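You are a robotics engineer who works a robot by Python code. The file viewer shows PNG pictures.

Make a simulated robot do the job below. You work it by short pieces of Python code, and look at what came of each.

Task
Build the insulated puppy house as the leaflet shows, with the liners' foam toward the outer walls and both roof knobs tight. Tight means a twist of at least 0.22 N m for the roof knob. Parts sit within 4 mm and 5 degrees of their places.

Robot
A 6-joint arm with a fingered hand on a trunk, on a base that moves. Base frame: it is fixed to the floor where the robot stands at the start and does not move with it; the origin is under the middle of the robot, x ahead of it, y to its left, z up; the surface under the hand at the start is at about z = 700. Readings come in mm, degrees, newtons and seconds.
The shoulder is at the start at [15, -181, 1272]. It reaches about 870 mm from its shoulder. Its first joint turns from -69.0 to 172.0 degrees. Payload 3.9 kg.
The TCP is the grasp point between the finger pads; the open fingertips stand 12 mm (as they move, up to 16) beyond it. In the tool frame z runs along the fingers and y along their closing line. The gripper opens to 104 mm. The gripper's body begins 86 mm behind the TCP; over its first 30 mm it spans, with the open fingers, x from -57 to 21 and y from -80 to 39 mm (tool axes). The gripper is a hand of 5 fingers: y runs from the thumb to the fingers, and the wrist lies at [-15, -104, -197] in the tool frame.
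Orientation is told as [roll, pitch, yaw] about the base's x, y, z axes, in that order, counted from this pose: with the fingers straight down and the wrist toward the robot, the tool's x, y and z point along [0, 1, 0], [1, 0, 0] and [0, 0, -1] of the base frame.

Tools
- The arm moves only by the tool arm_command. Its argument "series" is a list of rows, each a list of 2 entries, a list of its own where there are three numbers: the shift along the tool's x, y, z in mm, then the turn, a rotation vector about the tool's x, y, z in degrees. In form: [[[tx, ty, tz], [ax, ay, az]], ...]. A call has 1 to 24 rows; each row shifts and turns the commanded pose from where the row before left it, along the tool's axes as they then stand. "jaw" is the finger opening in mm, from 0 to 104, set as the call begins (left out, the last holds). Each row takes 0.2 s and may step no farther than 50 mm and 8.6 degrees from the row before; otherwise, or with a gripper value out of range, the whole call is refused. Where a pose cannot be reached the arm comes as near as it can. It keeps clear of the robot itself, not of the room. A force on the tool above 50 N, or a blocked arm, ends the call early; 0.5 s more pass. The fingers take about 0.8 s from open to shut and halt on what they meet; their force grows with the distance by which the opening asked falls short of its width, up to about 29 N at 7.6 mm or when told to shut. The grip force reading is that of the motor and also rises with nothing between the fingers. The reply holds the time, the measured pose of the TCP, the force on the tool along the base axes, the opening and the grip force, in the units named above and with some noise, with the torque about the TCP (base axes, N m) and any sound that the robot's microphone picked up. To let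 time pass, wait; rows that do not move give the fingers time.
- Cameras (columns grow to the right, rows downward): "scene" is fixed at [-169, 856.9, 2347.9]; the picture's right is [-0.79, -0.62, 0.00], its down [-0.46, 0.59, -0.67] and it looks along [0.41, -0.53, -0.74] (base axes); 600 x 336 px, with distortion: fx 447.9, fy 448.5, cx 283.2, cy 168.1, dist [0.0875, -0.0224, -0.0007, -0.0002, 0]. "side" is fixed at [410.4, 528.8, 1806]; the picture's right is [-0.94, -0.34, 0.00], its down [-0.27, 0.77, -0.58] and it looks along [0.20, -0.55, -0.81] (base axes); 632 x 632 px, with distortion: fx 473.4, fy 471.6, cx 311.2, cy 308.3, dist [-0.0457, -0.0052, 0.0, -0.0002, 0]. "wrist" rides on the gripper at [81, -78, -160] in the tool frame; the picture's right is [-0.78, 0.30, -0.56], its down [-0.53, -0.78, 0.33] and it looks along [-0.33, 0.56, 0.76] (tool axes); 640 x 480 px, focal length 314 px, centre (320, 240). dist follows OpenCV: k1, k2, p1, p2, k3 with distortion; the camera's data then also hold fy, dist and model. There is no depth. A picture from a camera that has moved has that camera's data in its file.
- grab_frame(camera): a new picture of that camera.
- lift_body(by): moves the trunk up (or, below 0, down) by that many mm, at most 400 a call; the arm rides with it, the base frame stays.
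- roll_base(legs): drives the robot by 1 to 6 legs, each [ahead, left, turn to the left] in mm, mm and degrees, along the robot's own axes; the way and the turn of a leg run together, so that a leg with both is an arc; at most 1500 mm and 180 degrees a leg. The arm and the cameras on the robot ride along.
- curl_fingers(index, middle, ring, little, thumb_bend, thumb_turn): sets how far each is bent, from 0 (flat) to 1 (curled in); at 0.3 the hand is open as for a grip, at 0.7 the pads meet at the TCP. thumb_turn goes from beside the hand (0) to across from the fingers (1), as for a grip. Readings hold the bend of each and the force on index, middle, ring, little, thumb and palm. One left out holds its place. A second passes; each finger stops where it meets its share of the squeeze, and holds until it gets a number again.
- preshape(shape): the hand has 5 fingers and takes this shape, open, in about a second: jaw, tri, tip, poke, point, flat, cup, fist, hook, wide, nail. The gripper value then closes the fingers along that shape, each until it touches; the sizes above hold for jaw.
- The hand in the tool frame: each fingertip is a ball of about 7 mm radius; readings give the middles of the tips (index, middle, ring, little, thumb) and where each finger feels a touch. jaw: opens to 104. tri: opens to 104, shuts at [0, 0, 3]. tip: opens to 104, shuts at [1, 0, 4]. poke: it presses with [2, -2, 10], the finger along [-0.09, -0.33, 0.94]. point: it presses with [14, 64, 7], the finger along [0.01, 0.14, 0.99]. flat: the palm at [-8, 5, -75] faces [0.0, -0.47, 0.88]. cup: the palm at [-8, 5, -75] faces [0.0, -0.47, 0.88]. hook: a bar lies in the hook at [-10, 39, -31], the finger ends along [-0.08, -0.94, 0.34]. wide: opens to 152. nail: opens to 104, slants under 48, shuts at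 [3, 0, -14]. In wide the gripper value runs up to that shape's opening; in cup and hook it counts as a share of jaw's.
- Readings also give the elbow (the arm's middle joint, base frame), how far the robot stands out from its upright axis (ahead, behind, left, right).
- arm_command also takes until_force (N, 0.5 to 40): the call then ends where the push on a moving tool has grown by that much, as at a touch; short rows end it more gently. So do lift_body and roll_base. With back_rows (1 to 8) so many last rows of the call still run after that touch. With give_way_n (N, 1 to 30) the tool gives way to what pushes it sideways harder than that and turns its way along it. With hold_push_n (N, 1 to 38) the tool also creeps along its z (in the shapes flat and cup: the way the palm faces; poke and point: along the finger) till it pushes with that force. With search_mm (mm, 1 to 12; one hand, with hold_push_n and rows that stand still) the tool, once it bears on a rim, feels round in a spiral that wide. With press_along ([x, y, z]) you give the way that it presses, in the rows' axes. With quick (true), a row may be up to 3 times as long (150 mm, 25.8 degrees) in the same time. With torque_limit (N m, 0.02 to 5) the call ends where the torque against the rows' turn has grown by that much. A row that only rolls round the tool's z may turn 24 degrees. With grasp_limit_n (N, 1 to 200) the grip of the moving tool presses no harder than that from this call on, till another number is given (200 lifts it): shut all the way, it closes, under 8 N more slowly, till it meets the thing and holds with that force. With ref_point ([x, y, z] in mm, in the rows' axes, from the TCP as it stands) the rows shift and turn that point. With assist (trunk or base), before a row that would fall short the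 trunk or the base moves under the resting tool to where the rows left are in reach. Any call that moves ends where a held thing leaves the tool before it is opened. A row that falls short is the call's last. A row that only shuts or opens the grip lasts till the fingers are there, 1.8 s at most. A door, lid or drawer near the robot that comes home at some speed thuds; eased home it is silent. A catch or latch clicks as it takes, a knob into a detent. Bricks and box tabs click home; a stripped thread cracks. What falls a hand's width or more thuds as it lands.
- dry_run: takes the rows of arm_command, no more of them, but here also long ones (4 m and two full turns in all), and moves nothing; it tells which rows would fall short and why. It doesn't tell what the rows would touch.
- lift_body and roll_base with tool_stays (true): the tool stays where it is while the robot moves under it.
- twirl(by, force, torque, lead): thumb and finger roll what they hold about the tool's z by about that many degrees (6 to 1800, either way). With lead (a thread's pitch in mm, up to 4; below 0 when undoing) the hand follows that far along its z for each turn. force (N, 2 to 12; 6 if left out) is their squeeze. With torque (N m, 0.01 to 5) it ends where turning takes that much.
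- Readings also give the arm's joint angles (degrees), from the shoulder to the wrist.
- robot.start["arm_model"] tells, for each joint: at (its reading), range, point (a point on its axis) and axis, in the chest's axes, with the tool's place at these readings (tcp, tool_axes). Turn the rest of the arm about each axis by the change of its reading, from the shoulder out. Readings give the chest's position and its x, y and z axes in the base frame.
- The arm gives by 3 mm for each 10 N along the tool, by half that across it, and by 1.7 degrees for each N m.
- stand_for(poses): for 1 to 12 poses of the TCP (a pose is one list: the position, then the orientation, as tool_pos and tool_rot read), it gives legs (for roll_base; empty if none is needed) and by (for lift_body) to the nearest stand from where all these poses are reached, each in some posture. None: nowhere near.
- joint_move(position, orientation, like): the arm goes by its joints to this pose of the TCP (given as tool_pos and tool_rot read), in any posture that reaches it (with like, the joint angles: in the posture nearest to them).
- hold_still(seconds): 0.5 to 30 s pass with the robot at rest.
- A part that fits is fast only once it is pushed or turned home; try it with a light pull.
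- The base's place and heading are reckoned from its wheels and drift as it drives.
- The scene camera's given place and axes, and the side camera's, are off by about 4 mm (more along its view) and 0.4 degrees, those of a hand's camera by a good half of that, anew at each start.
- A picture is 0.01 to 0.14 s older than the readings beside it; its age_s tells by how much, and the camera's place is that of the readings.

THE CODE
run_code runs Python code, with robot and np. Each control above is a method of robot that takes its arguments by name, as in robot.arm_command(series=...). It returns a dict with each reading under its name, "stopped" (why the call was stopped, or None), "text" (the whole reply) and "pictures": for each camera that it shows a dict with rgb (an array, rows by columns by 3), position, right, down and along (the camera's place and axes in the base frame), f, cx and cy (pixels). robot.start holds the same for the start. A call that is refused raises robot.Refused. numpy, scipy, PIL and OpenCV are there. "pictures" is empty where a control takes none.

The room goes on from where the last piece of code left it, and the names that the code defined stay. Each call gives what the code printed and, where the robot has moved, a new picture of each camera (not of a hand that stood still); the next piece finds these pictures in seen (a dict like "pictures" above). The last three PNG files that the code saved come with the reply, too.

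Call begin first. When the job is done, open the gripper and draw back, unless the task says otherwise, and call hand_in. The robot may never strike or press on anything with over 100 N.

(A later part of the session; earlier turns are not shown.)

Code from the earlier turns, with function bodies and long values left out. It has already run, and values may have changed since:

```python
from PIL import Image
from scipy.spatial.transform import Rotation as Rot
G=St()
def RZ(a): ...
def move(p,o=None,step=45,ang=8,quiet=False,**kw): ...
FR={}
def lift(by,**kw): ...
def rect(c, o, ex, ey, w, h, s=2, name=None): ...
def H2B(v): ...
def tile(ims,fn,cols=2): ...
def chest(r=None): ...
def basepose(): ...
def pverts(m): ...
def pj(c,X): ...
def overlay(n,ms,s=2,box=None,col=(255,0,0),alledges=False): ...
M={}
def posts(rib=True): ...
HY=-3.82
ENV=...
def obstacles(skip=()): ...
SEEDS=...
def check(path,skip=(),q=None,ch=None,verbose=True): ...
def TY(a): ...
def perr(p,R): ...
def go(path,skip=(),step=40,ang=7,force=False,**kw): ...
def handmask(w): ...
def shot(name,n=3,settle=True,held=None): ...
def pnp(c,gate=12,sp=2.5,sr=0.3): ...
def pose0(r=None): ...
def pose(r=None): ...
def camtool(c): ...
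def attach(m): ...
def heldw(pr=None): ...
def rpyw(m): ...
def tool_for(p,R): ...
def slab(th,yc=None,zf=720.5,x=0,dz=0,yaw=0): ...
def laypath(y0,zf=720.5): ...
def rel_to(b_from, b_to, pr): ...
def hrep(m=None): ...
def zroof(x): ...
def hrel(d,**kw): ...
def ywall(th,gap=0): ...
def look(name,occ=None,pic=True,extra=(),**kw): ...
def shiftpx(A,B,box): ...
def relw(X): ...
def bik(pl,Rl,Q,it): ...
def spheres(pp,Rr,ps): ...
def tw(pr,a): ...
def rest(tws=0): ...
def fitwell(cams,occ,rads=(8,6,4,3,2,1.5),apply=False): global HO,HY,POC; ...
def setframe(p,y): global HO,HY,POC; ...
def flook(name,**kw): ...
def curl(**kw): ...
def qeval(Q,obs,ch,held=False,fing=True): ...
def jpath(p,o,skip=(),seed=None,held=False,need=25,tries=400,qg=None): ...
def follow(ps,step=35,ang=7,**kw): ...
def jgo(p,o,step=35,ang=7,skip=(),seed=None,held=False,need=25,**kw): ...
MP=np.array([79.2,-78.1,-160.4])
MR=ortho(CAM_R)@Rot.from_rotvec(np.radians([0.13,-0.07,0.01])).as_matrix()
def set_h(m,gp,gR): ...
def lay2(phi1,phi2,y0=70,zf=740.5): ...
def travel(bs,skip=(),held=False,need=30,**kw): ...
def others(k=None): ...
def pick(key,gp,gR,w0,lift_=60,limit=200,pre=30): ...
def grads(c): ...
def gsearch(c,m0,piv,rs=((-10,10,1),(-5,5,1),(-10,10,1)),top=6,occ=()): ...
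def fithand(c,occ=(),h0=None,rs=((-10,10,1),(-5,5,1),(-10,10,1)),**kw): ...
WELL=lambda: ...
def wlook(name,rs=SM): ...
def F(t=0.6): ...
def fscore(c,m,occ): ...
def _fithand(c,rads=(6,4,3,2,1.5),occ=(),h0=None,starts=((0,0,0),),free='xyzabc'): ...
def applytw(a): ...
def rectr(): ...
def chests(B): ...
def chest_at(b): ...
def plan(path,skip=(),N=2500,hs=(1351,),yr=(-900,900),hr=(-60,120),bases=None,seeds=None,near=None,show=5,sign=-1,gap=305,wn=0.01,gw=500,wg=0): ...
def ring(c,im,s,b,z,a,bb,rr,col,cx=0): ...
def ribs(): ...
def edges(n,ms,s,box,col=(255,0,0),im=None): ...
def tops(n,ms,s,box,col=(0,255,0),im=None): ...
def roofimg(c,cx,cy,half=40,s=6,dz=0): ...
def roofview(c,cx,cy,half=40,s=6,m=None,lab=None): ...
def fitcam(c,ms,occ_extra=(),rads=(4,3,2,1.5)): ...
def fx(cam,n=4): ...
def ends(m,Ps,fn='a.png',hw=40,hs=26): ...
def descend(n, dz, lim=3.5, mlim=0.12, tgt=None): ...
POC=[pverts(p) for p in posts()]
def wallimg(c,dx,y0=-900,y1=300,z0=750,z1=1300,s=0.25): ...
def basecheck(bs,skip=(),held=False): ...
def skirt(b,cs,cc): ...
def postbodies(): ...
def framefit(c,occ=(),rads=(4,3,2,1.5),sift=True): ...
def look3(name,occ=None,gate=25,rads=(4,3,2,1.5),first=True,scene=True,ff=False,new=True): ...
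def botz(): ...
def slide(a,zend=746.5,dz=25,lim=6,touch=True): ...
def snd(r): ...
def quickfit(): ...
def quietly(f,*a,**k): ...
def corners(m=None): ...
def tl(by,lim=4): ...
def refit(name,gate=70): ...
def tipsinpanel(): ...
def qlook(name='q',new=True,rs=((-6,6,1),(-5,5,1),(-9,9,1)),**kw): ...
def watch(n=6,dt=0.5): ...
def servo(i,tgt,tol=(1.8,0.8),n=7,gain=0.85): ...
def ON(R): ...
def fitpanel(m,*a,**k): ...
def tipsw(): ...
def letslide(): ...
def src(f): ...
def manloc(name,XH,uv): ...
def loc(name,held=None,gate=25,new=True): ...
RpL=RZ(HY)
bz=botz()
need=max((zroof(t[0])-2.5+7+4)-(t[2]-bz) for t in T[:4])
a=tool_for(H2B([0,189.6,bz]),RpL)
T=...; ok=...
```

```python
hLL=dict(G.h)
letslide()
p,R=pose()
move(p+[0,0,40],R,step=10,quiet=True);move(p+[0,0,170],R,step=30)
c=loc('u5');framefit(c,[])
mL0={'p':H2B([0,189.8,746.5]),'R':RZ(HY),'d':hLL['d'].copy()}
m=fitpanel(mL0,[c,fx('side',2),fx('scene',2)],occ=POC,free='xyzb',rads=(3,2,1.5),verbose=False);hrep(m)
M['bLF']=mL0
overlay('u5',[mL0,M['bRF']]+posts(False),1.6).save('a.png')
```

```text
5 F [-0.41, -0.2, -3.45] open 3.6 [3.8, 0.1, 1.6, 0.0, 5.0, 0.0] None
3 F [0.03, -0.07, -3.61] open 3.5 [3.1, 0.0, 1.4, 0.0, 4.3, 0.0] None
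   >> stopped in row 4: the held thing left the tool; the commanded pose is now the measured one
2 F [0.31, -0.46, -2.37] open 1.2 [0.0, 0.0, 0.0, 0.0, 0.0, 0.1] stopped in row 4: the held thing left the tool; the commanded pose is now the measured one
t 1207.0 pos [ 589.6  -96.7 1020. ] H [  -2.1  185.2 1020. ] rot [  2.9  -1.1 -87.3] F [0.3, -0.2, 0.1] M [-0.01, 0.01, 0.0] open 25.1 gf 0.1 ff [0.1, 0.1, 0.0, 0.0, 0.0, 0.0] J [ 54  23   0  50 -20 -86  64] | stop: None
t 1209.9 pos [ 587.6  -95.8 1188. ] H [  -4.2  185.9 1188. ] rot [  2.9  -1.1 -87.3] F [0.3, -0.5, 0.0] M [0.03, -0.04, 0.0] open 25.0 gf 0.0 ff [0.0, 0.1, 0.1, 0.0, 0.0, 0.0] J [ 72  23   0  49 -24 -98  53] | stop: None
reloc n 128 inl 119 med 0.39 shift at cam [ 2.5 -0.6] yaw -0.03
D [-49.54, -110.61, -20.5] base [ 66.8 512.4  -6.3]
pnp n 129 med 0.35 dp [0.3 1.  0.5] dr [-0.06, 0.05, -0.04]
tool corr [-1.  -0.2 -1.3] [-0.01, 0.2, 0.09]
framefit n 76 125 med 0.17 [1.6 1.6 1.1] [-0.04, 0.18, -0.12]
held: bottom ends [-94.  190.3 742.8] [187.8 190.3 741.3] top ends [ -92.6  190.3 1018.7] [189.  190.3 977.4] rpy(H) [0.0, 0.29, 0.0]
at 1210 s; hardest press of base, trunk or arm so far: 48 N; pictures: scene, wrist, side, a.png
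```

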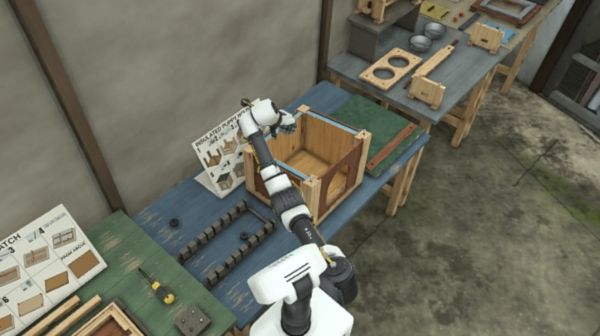

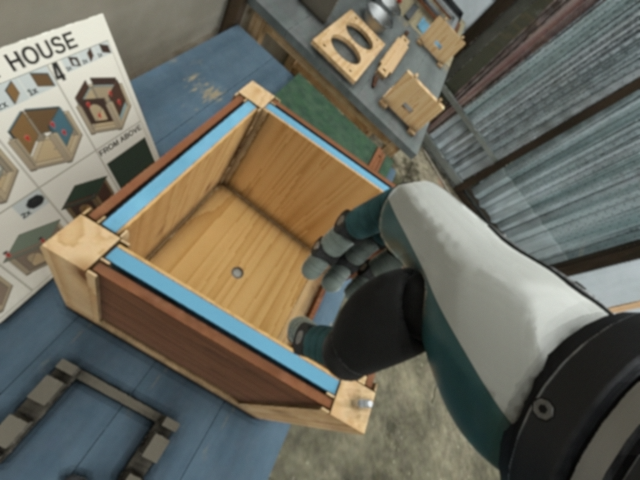

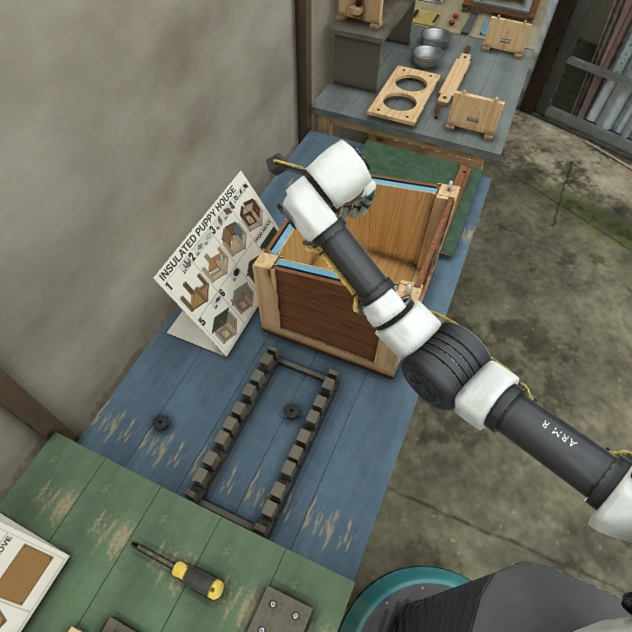

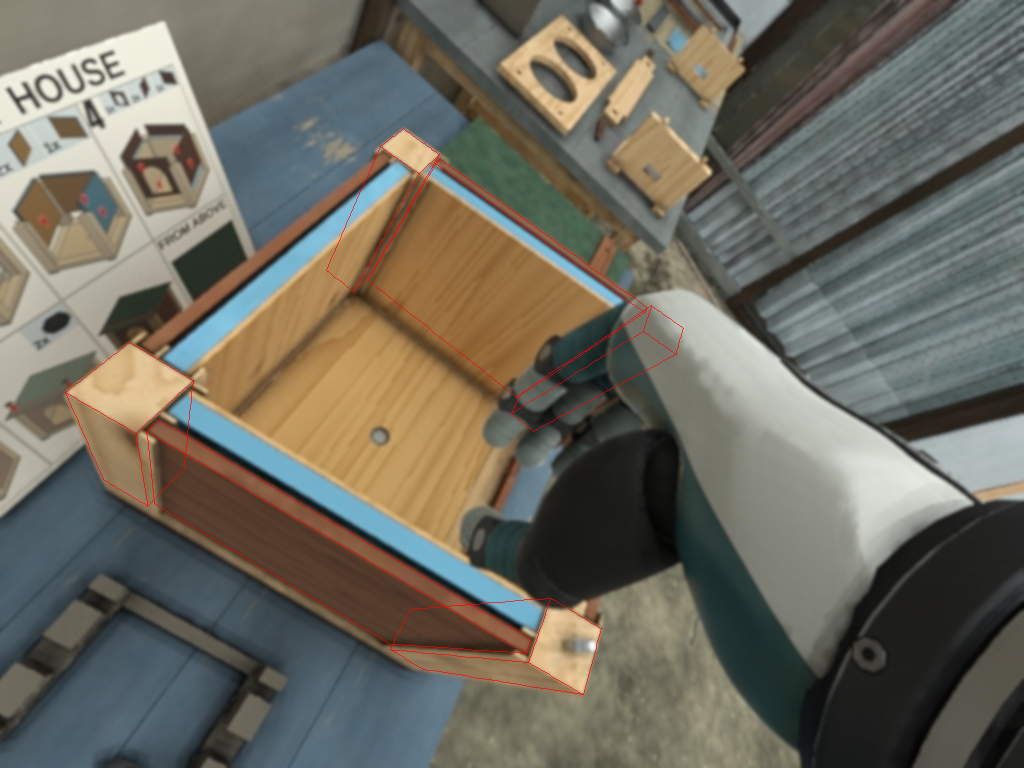

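```python
print(list(FR.keys()))
tile([Image.fromarray(FR[k]['rgb']).resize((960,720),Image.BICUBIC) for k in ('r0','j10','j6','k3')],'a.png',2)
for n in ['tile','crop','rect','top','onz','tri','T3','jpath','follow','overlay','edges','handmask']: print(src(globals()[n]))
```

```text
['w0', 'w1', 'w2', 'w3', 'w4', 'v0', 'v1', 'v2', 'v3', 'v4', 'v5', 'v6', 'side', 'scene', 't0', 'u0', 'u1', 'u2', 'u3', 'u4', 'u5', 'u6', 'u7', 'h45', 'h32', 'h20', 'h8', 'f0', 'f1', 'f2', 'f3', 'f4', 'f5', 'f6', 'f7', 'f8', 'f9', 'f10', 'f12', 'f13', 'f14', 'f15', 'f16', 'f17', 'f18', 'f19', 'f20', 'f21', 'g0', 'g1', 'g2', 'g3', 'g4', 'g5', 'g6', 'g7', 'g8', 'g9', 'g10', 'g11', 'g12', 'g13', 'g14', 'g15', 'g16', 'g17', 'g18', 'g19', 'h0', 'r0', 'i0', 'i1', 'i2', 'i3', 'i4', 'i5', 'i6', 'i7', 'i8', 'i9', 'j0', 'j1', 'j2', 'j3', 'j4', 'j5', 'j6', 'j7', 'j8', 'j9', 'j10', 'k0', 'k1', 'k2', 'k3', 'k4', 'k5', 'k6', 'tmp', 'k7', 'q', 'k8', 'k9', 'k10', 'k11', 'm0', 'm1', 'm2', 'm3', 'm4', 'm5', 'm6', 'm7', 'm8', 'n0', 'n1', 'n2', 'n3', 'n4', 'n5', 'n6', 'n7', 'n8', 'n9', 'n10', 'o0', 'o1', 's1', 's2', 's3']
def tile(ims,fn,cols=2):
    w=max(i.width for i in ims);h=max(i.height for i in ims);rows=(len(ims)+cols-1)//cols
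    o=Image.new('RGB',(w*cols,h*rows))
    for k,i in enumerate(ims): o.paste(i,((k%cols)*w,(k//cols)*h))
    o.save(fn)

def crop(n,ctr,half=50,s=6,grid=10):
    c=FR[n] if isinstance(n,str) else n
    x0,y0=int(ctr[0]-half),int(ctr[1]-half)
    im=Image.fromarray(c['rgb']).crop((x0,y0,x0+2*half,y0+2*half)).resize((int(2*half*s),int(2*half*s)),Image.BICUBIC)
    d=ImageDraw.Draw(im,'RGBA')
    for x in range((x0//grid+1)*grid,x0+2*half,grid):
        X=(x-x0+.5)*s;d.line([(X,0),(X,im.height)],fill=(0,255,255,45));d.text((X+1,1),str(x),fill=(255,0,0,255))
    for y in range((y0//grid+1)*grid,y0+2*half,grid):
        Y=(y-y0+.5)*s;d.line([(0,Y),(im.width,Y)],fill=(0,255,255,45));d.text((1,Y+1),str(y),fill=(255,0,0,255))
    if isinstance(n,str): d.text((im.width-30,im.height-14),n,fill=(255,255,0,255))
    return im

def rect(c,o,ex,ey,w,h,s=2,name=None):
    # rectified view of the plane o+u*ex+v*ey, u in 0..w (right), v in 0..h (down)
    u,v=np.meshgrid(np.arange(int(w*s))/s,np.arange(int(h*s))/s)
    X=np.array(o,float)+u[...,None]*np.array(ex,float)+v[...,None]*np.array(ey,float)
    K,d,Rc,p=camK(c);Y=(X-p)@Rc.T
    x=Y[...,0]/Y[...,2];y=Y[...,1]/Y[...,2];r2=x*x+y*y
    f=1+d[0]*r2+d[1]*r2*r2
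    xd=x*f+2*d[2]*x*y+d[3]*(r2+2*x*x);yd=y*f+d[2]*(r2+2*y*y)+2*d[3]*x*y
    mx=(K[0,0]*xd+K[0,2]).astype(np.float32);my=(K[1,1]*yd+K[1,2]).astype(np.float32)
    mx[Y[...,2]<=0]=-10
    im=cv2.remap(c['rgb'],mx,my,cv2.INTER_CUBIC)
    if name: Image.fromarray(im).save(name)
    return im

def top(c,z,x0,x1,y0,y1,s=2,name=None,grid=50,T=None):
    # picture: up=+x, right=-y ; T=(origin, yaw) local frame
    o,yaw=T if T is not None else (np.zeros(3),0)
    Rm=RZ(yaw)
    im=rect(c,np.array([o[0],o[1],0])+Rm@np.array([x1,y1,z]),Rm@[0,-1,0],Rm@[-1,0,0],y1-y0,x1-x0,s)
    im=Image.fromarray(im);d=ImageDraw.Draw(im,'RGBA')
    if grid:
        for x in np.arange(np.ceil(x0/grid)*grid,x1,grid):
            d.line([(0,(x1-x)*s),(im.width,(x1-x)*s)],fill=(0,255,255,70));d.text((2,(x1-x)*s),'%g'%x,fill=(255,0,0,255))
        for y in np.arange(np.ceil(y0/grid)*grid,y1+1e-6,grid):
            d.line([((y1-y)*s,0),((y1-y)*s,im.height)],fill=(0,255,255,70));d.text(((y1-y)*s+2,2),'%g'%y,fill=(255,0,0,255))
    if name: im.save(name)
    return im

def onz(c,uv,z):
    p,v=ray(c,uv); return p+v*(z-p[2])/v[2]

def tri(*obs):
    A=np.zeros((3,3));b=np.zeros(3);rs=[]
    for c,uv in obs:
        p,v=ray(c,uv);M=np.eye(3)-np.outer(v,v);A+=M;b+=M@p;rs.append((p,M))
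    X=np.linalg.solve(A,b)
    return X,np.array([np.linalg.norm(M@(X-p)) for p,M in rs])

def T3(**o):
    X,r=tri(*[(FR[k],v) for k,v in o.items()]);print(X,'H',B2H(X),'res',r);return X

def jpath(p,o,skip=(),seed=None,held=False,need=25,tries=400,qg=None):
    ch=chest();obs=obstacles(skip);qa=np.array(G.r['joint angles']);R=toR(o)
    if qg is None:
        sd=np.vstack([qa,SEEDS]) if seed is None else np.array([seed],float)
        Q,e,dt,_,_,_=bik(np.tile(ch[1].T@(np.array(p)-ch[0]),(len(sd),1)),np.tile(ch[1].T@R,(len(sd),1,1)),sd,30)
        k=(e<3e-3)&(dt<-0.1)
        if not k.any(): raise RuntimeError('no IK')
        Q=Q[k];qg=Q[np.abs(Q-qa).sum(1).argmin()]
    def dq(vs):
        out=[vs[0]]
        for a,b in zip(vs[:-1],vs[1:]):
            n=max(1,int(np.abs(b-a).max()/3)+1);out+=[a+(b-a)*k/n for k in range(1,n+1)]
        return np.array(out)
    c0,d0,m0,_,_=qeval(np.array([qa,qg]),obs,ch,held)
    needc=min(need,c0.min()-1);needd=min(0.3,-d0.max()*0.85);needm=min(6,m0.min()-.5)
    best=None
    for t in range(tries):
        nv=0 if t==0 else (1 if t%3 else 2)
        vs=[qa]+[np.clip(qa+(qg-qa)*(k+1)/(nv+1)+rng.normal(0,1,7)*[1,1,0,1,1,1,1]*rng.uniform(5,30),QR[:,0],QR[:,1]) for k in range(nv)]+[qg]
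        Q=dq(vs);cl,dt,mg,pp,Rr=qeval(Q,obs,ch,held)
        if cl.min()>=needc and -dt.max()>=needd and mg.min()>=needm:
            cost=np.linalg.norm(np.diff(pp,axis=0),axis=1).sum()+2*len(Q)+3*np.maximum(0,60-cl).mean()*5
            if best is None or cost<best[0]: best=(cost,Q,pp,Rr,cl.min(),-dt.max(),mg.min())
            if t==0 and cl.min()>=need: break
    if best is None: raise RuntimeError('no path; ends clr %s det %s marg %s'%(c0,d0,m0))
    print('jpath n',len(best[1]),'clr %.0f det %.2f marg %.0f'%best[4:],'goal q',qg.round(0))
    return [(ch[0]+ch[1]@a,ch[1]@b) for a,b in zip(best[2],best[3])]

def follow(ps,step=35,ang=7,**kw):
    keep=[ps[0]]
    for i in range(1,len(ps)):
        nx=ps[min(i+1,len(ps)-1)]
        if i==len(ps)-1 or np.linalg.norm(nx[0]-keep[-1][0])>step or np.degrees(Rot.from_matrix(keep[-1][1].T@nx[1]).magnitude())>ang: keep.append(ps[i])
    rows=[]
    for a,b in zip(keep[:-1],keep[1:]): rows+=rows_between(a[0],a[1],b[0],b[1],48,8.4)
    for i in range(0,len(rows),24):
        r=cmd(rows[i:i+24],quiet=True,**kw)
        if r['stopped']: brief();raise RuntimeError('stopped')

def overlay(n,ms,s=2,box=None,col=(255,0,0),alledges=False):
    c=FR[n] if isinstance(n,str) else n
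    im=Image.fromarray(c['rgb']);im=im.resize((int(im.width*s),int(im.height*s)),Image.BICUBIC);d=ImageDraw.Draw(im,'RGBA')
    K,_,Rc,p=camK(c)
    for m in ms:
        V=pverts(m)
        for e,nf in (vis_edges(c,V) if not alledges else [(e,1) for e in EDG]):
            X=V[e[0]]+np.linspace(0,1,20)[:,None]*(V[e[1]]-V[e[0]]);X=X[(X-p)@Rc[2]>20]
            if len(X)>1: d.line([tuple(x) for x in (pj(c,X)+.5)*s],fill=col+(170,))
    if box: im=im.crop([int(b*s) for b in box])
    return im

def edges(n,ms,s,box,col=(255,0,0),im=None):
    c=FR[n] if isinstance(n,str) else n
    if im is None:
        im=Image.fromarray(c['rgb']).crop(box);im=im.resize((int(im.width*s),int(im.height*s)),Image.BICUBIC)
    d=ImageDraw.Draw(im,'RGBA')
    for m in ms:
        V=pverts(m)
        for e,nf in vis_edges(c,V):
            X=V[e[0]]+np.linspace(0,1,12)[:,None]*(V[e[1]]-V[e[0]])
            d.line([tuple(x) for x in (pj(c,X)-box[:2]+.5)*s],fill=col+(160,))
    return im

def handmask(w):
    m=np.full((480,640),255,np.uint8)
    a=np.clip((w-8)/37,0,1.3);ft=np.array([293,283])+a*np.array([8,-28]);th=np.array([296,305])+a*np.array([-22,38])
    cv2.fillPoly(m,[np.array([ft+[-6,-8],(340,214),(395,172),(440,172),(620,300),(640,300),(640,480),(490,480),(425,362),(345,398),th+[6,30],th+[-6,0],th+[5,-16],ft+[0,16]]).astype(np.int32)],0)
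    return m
at 1210 s; hardest press of base, trunk or arm so far: 48 N; pictures: a.png
```

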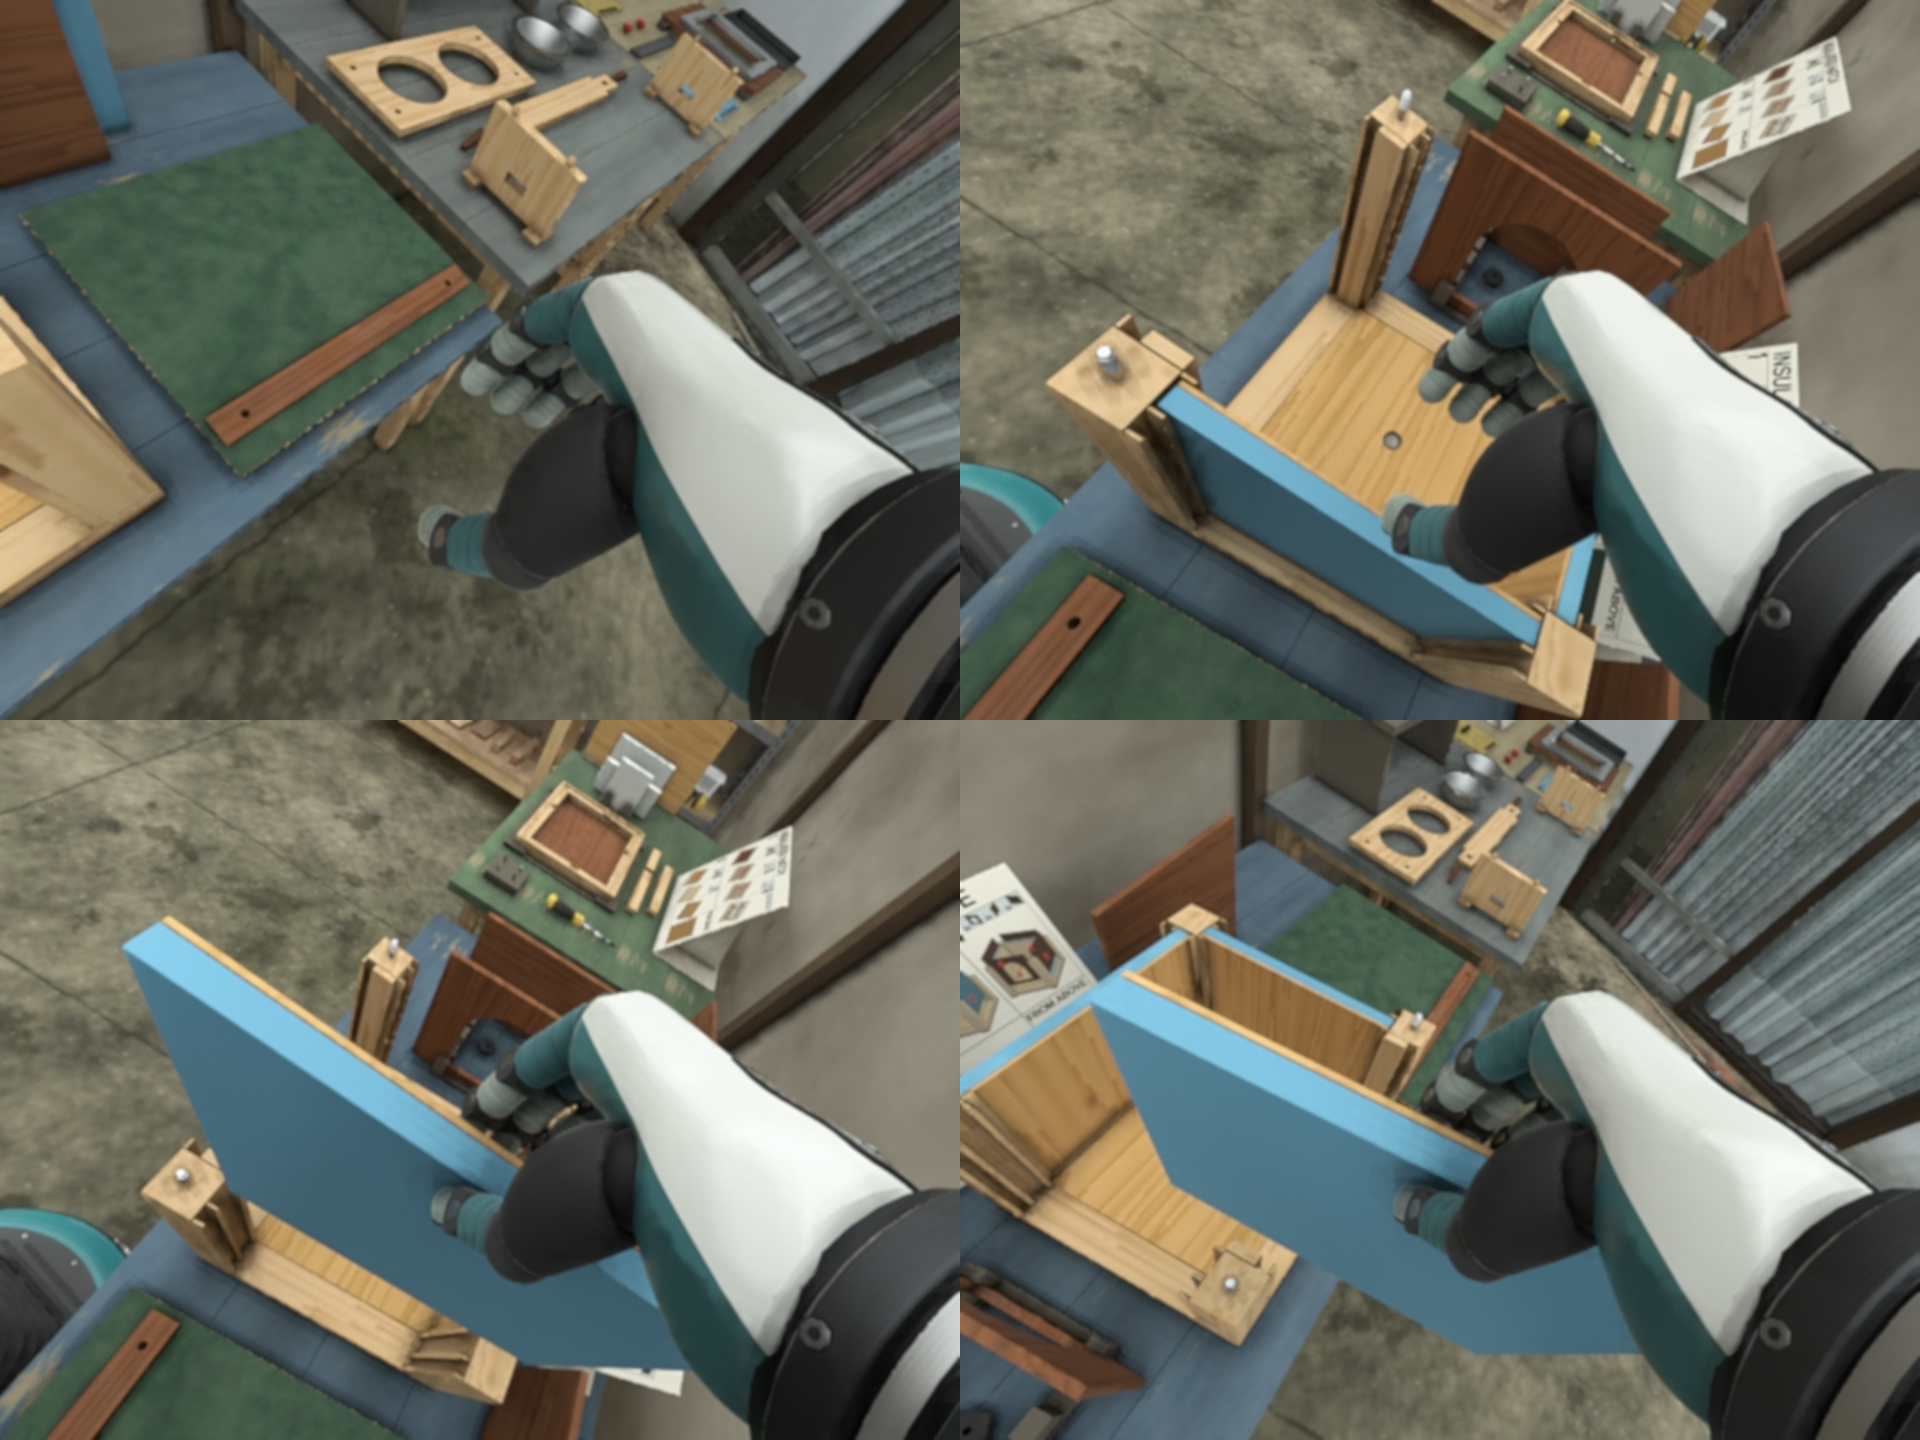

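```python
L=ENV['leaf'];V=pverts(L);print(V)
o=V[7]*1.0
# plane from top-left to bottom
tl_=L['p']+L['R']@[85,205,275];bl_=L['p']+L['R']@[-85,205,20];ex=L['R']@[0,-1,0];ey=(bl_-tl_)/np.linalg.norm(bl_-tl_)
ctr=tl_+ex*100+ey*240
sc=[]
for k,c in FR.items():
    if 'position' not in c or c['rgb'].shape[1]!=640: continue
    u=pj(c,ctr[None])[0];d=np.linalg.norm(c['position']-ctr);n=np.cross(ex,ey);cs=abs(n@(c['position']-ctr))/d
    if 40<u[0]<600 and 40<u[1]<440 and (ctr-c['position'])@c['along']>0 and not(u[0]>300 and u[1]>200): sc.append((round(d/np.sqrt(cs)),k))
print(sorted(sc)[:20])
ims=[Image.fromarray(rect(FR[k],tl_-ex*20-ey*10,ex,ey,450,350,2)) for _,k in sorted(sc)[:4]]
tile(ims,'a.png',2)
```

```text
[[ 789.9 -403.   700. ]
 [ 820.6    5.8  700. ]
 [ 959.4 -415.8  700. ]
 [ 990.1   -7.   700. ]
 [ 959.4 -415.8  975. ]
 [ 990.1   -7.   975. ]
 [ 789.9 -403.   720. ]
 [ 820.6    5.8  720. ]]
[(521, 'i8'), (569, 'm0'), (570, 'f3'), (570, 'm1'), (579, 'g6'), (601, 'w4'), (643, 'k11'), (655, 'i9'), (672, 'v3'), (673, 'n10'), (673, 'v2'), (675, 'n2'), (687, 'n1'), (690, 'h0'), (697, 'v0'), (710, 'v1'), (710, 'w3'), (720, 'n9'), (727, 'k10'), (735, 'i7')]
at 1210 s; hardest press of base, trunk or arm so far: 48 N; pictures: a.png
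```

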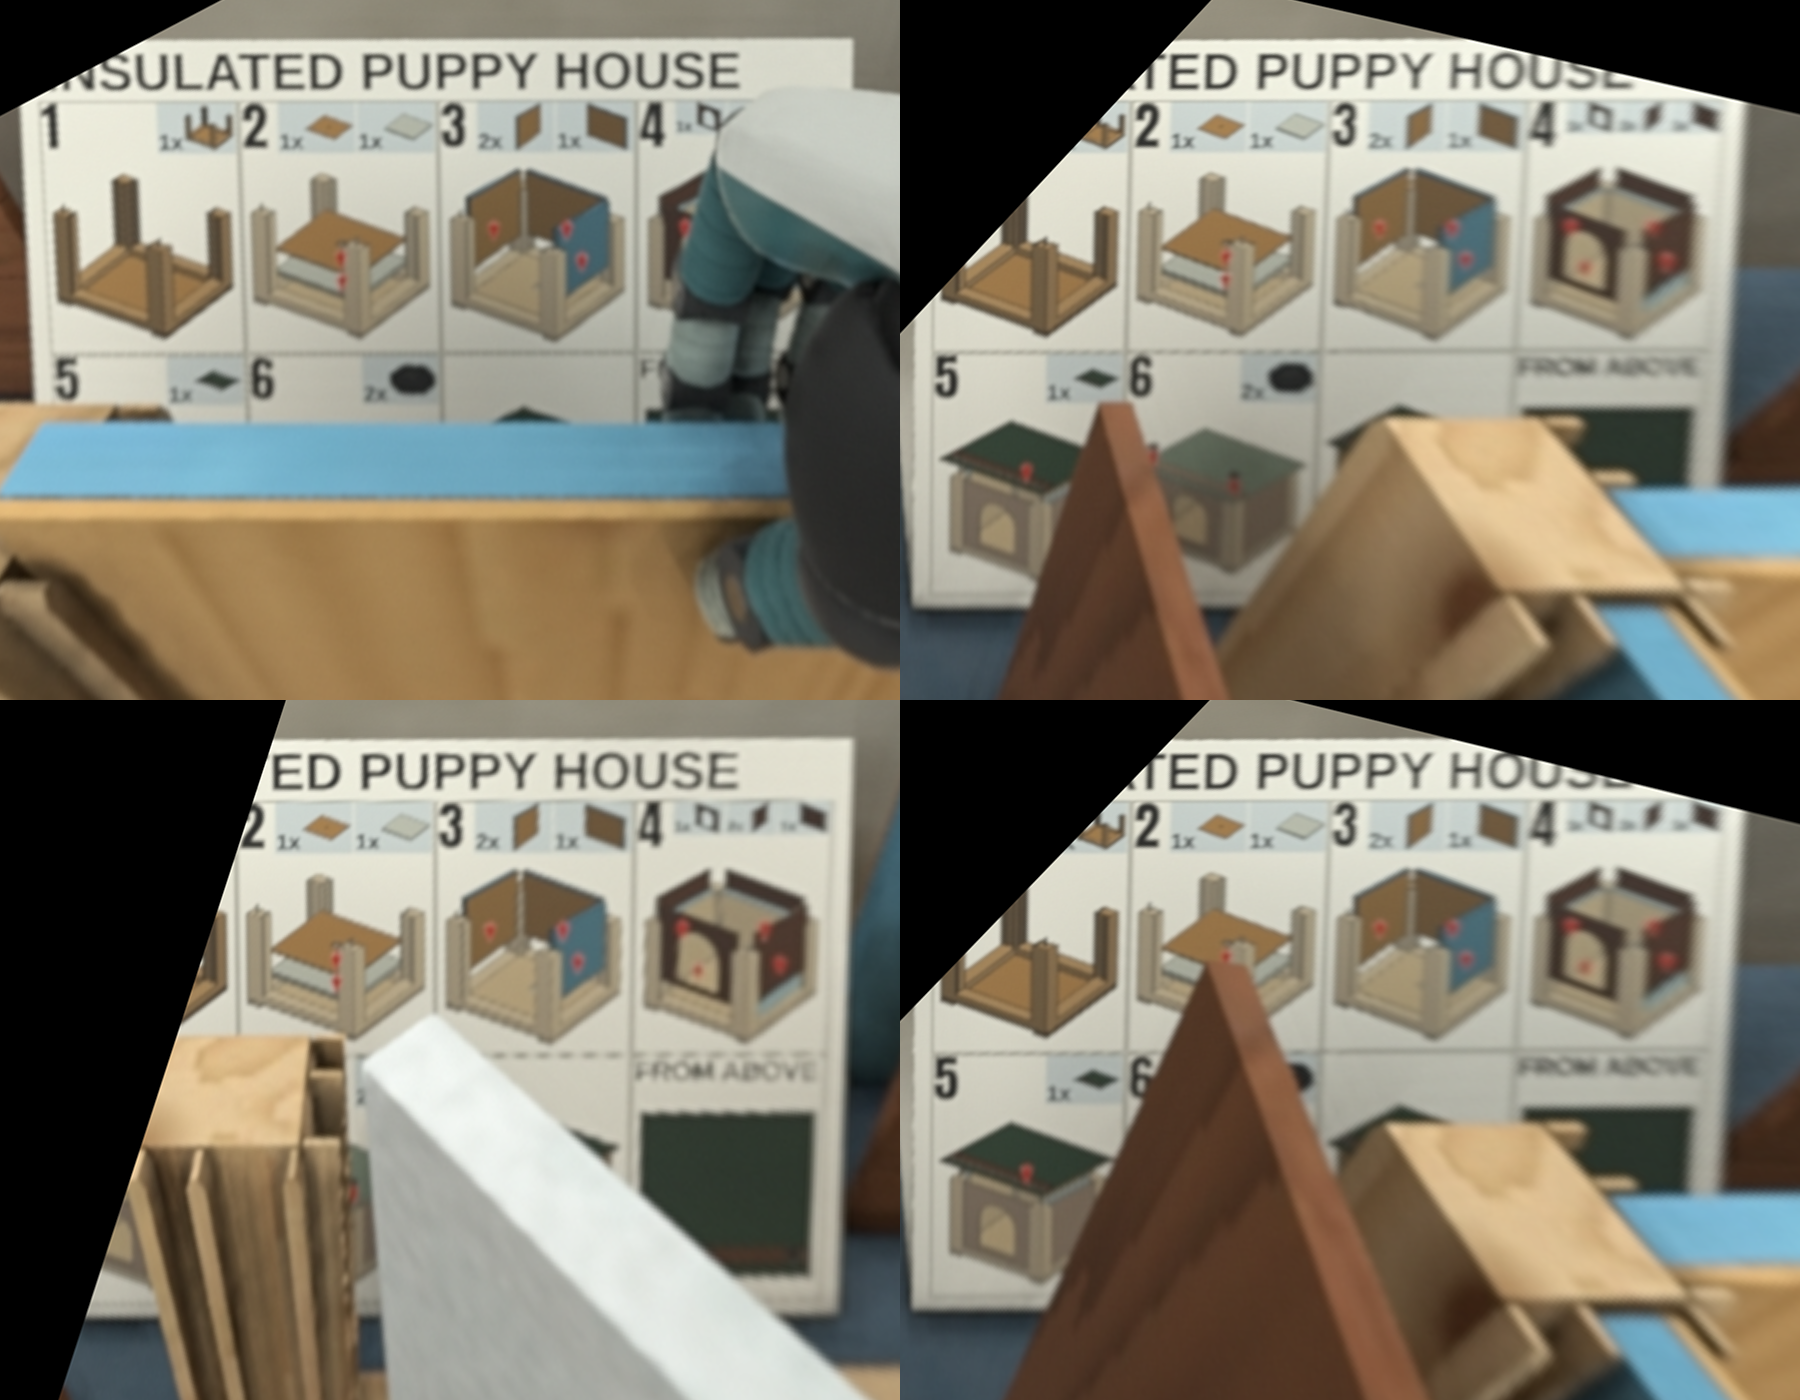

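```python
def camaim(cpos,tgt,roll,px=(250,200)):
    cpos=np.array(cpos,float);d=np.array(tgt,float)-cpos;d/=np.linalg.norm(d)
    v=np.array([(px[0]-319.5)/313.6,(px[1]-239.5)/313.6,1]);v/=np.linalg.norm(v)
    rt=np.cross(d,[0,0,1.]) if abs(d[2])<0.98 else np.array([0,-1.,0]);rt-=d*(rt@d);rt/=np.linalg.norm(rt);dn=np.cross(d,rt)
    A=np.c_[rt,dn,d]@RZ(roll)
    ax=np.cross(v,[0,0,1.]);Bm=Rot.from_rotvec(ax/np.linalg.norm(ax)*np.arccos(v[2])).as_matrix() if np.linalg.norm(ax)>1e-6 else np.eye(3)
    Cw=A@Bm   # camera axes in world (columns)
    R=Cw@MR;return cpos-R@MP,R
def findview(cpos,tgt,rolls=range(-180,180,10),px=(250,200),ch=None,need=30,show=3,wr=0.05):
    ch=ch or chest();obs=obstacles();qa=np.array(G.r['joint angles']);sdd=np.vstack([qa,SEEDS]);res=[]
    for ro in rolls:
        p,R=camaim(cpos,tgt,ro,px)
        Q,e,dt,_,_,_=bik(np.tile(ch[1].T@(p-ch[0]),(len(sdd),1)),np.tile(ch[1].T@R,(len(sdd),1,1)),sdd,30)
        k=(e<3e-3)&(dt<-0.15)
        if not k.any(): continue
        cl,dt,mg,_,_=qeval(Q[k],obs,ch)
        for q,c_,d_,m_ in zip(Q[k],cl,dt,mg):
            if c_>need and m_>6: res.append((min(m_,25)+min(c_,80)*.2+min(-d_,.6)*20-wr*np.abs(q-qa).sum(),ro,p,R,q,c_,m_))
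    res.sort(key=lambda t:-t[0])
    for t in res[:show]: print('  roll',t[1],'p',t[2],'q',t[4].round(0),'clr %.0f marg %.0f'%t[5:])
    return res
def view(name,cpos,tgt,gate=40,**k):
    res=findview(cpos,tgt,show=1,**k);_,ro,p,R,q,_,_=res[0]
    follow(jpath(p,R,qg=q));move(p,R,quiet=True)
    return loc(name,gate=gate)
p,R=pose();move(p+[0,0,70],R,quiet=True)
r=lift(50)
travel([(-150,480,25),(-150,-650,25)])
c=loc('x0',gate=70)
res=findview([420,-760,1200],[540,-765,720])
```

```text
t 1212.5 pos [ 588.6  -97.1 1308. ] H [  -3.1  184.6 1308. ] rot [  2.8  -1.1 -87.3] F [1.1, 0.7, 1.4] M [0.0, -0.02, -0.01] open 25.0 gf 0.0 ff [0.1, 0.0, 0.0, 0.0, 0.1, 0.1] J [ 85  22   0  37 -29 -98  51] | stop: None
chest [-135.9, 611.1, 1341.2] [[0.9686, 0.2487, -0.003], [-0.2487, 0.9686, 0.0035], [0.0037, -0.0027, 1.0]] [-444.0, 13.0]
basecheck (230, array([-150. , -323.6,   25. ])) body 14
t 1216.0 pos [ 611.6  235.7 1310.2] H [  -3.8  518.3 1310.2] rot [  3.1  -1.1 -55.6] F [-0.4, -0.9, 0.0] M [0.02, -0.04, -0.05] open 25.0 gf 0.1 ff [0.1, 0.1, 0.0, 0.0, 0.0, 0.0] J [ 85  22   0  37 -30 -98  51] | stop: None
base [-151.3  479.2   25.6]
t 1225.0 pos [ 613.2 -911.3 1310.7] H [  79.4 -625.7 1310.7] rot [  3.   -1.2 -54.9] F [-0.3, 0.3, -0.4] M [-0.03, -0.01, 0.02] open 25.0 gf 0.0 ff [0.1, 0.1, 0.0, 0.0, 0.1, 0.1] J [ 85  22   0  37 -29 -98  51] | stop: None
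base [-151.6 -673.3   26.4]
reloc: too few
tool corr [ 0.8 -1.  -0.6] [0.19, 0.02, -0.01]
  roll -20 p [ 420.9 -813.9 1012.4] q [  18.   33.    0.  107.   30. -105.   50.] clr 206 marg 10
  roll -20 p [ 420.9 -813.9 1012.4] q [  18.   33.    0.  107.   30. -105.   50.] clr 206 marg 10
  roll -20 p [ 420.9 -813.9 1012.4] q [  18.   33.    0.  107.   30. -105.   50.] clr 206 marg 10
at 1226 s; hardest press of base, trunk or arm so far: 48 N; pictures: scene, wrist, side
```

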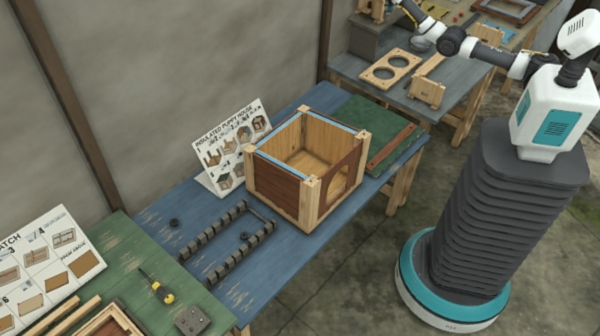

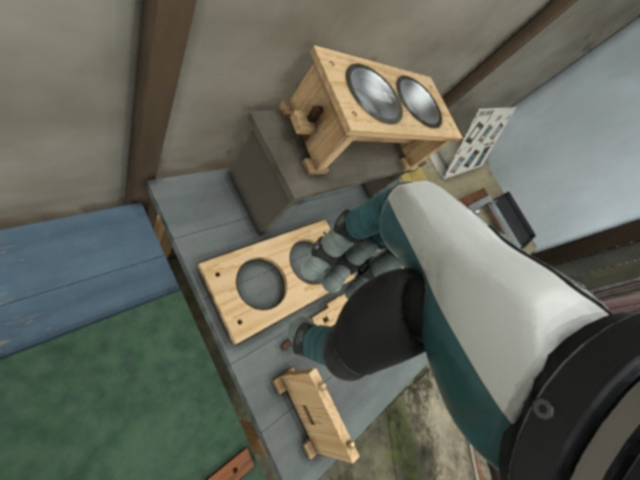

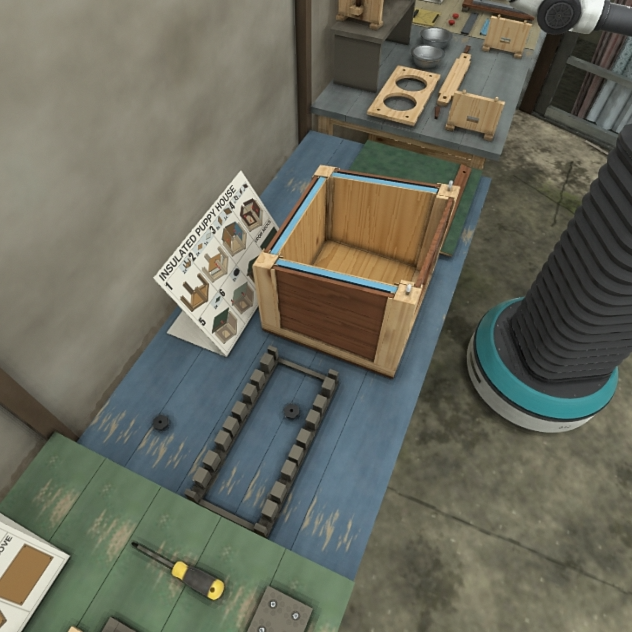

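```python
c=view('x1',[330,-760,1250],[560,-620,750],gate=70,px=(230,200))
print(basepose())
overlay('x1',posts(False),1.6).save('a.png')
```

```text
roll -20 p [ 407.4 -787.8 1073. ] q [ 12.  44.   0. 122.  45. -92.  31.] clr 215 marg 22
jpath n 30 clr 215 det 0.41 marg 18 goal q [ 12.  44.   0. 122.  45. -92.  31.]
reloc n 13 inl 9 med 0.64 shift at cam [1.  1.9] yaw -1.30
D [-33.75, -100.27, -21.8] base [-148.6 -660.5   25.1]
pnp n 12 med 0.57 dp [-0.  -0.   0.5] dr [-0.01, 0.01, -0.0]
tool corr [-2.1  0.7  0.1] [0.03, -0.08, 0.18]
[-148.6 -660.5   25.1]
at 1231 s; hardest press of base, trunk or arm so far: 48 N; pictures: scene, wrist, side, a.png
```

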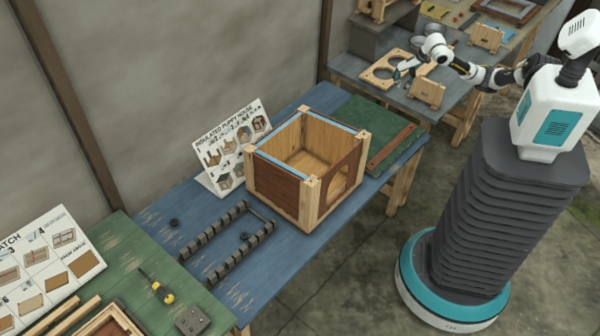

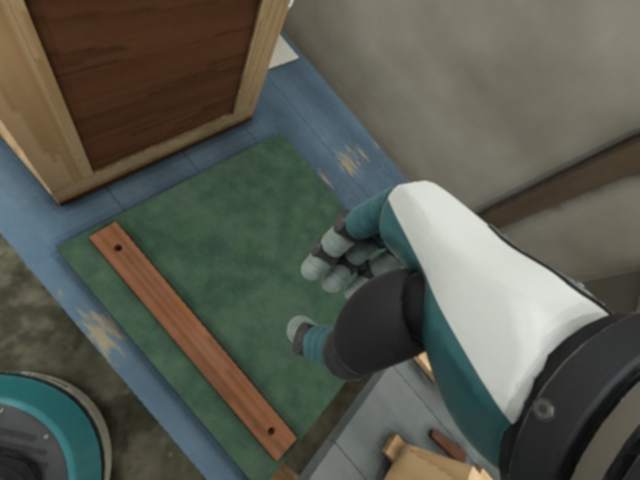

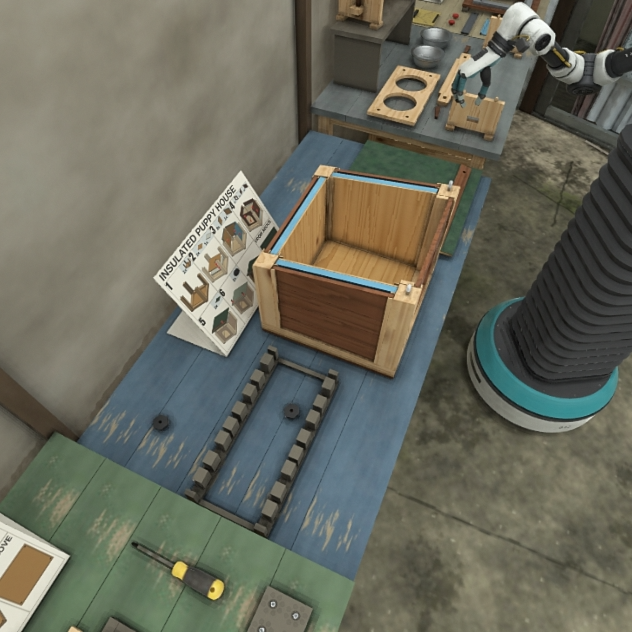

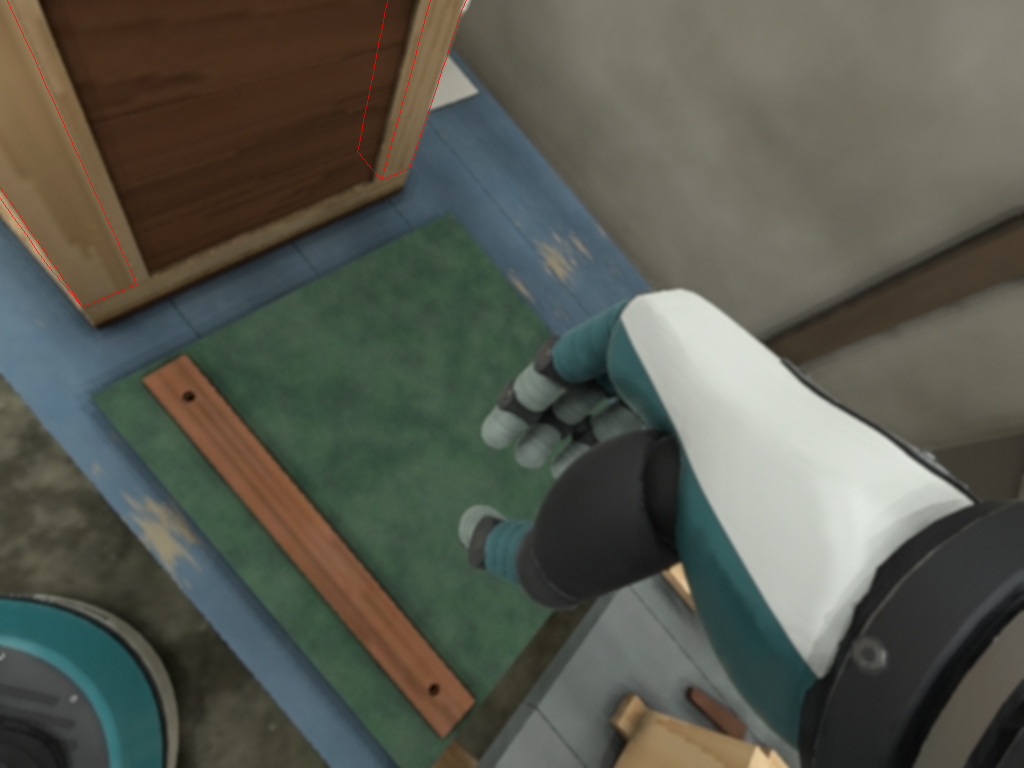

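```python
c=view('x2',[520,-700,1200],[520,-770,720],gate=30,px=(220,200))
for b_ in [(-450,-600,25,1150),(-450,-600,25,1050),(-450,-500,10,1000),(-400,-450,10,1100)]:
    print(b_);res=findview([70,-720,770],[330,-740,705],px=(250,200),ch=chest_at(b_),wr=0.01,show=2)
```

```text
roll -60 p [ 536.4 -801.3 1034. ] q [ 65.  15.   0.  34.   0. -97. -15.] clr 248 marg 18
jpath n 30 clr 220 det 0.45 marg 18 goal q [ 65.  15.   0.  34.   0. -97. -15.]
reloc n 21 inl 15 med 0.70 shift at cam [0.6 1.4] yaw 0.17
D [-34.84, -100.47, -21.64] base [-148.1 -661.    25.3]
pnp n 20 med 0.56 dp [-2.1  0.1 -0.8] dr [0.02, -0.24, -0.05]
tool corr [-3.5  0.4 -1.3] [0.03, -0.22, -0.22]
(-450, -600, 25, 1150)
  roll -120 p [ 258.9 -767.1  784.4] q [ 13.  15.   0.  88. -31. -35. -35.] clr 48 marg 38
  roll -120 p [ 258.9 -767.1  784.4] q [ 13.  15.   0.  88. -31. -35. -35.] clr 48 marg 38
(-450, -600, 25, 1050)
  roll -130 p [ 260.9 -756.3  789. ] q [ 21.  17.   0. 110. -21. -56. -58.] clr 48 marg 34
  roll -130 p [ 260.9 -756.3  789. ] q [ 21.  17.   0. 110. -21. -56. -58.] clr 48 marg 34
(-450, -500, 10, 1000)
  roll -120 p [ 258.9 -767.1  784.4] q [ 35.  15.   0. 112.  -3. -60. -68.] clr 48 marg 32
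  roll -120 p [ 258.9 -767.1  784.4] q [ 35.  15.   0. 112.  -3. -60. -68.] clr 48 marg 32
(-400, -450, 10, 1100)
  roll -130 p [ 260.9 -756.3  789. ] q [ 15.  18.   0. 103.  -6. -41. -70.] clr 48 marg 41
  roll -130 p [ 260.9 -756.3  789. ] q [ 15.  18.   0. 103.  -6. -41. -70.] clr 48 marg 41
at 1235 s; hardest press of base, trunk or arm so far: 48 N; pictures: scene, wrist, side
```

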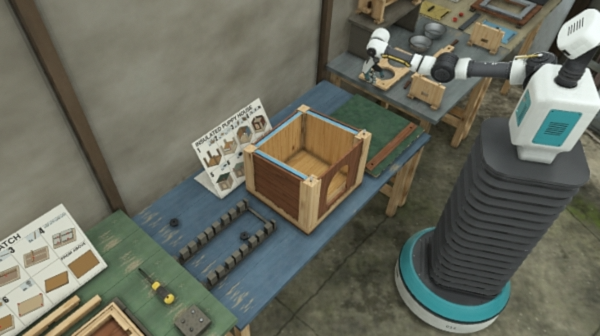

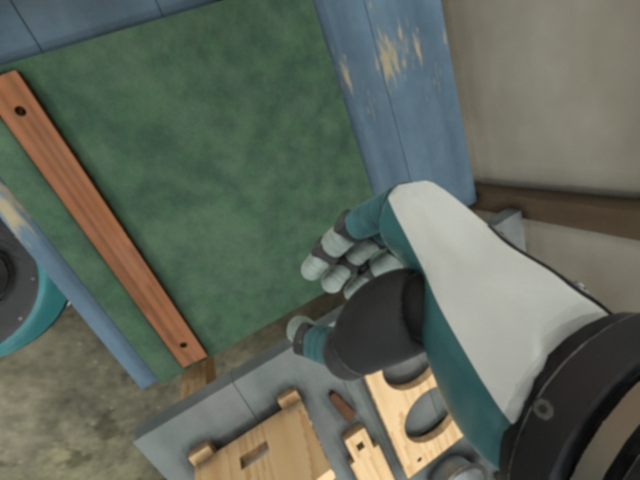

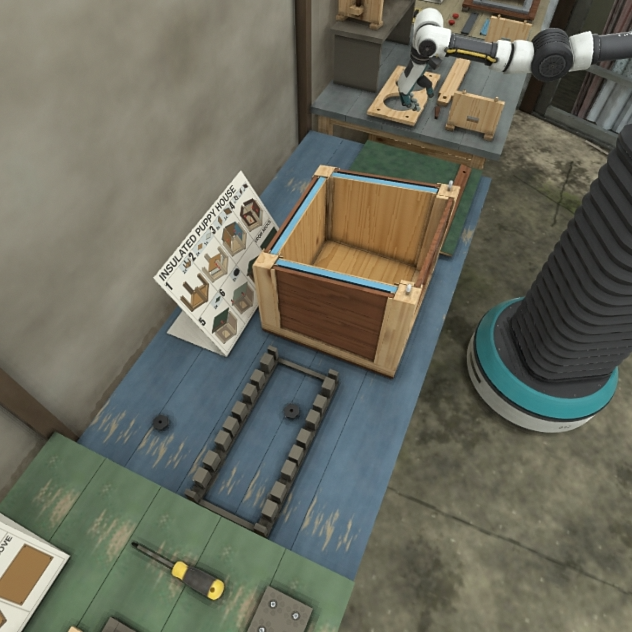

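```python
travel([(-450,-600,25)])
c=loc('x3',gate=50)
r=lift(-270)
c=view('x4',[50,-720,800],[330,-740,705],px=(250,200),wr=0.01)
im1=Image.fromarray(c['rgb'])
c=view('x5',[40,-700,722],[330,-720,712],px=(250,200),wr=0.05,need=22)
tile([im1.resize((960,720),Image.BICUBIC),Image.fromarray(c['rgb']).resize((960,720),Image.BICUBIC)],'a.png',2)
```

```text
basecheck (226, array([-349.4, -620.3,   25.3])) body 203
t 1238.1 pos [ 236.5 -734.7 1035.2] H [-308.9 -476.4 1035.2] rot [-7.9 35.4 22.3] F [-0.2, -0.9, -0.5] M [-0.01, -0.02, 0.0] open 25.0 gf 0.1 ff [0.0, 0.1, 0.1, 0.0, 0.1, 0.0] J [ 67  15   0  30   0 -94 -15] | stop: None
base [-454.2 -605.5   25.3]
reloc n 11 inl 9 med 0.45 shift at cam [ 3.8 -6.1] yaw -0.24
D [-28.85, -105.53, -21.87] base [-450.2 -608.9   25. ]
pnp n 11 med 0.29 dp [-0.3  0.3 -4. ] dr [0.03, -0.25, -0.09]
tool corr [-2.6  1.5 -4.8] [0.01, -0.44, -0.19]
t 1242.6 pos [ 236.8 -739.8  760.5] H [-308.3 -481.4  760.5] rot [-7.9 35.2 21.7] F [-0.2, 0.5, -0.1] M [0.0, 0.03, 0.0] open 25.0 gf 0.0 ff [0.1, 0.0, 0.0, 0.0, 0.0, 0.0] J [  62   19    0   63    6 -112  -13] | stop: None
chest [-183.6, -603.7, 1066.8] [[0.6669, 0.7157, -0.2076], [-0.7312, 0.6822, 0.0029], [0.1437, 0.1498, 0.9782]] [-174.0, 283.0]
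  roll -130 p [ 241.9 -755.3  803.1] q [ 20.  16.   0. 113. -17. -64. -62.] clr 72 marg 31
jpath n 29 clr 25 det 0.65 marg 3 goal q [ 20.  16.   0. 113. -17. -64. -62.]
reloc: too few
tool corr [-0.6 -1.5 -0.6] [-0.13, -0.03, -0.02]
  roll -150 p [ 224.7 -710.7  784.2] q [ 13.   4.   0. 101. -55. -36. -58.] clr 70 marg 27
jpath n 15 clr 67 det 0.54 marg 27 goal q [ 13.   4.   0. 101. -55. -36. -58.]
   >> out of reach, approached as far as the arm can: row 5 (row 5: the arm would meet the robot's body; short by 6.0 mm and 2.0 degrees)
   >> out of reach, approached as far as the arm can: row 1 (row 1: the arm would meet the robot's body; short by 8.0 mm and 1.0 degrees)
reloc: too few
tool corr [ 1.2 -3.2 -0.4] [-0.24, -0.04, -0.09]
at 1251 s; hardest press of base, trunk or arm so far: 48 N; pictures: scene, wrist, side, a.png
```

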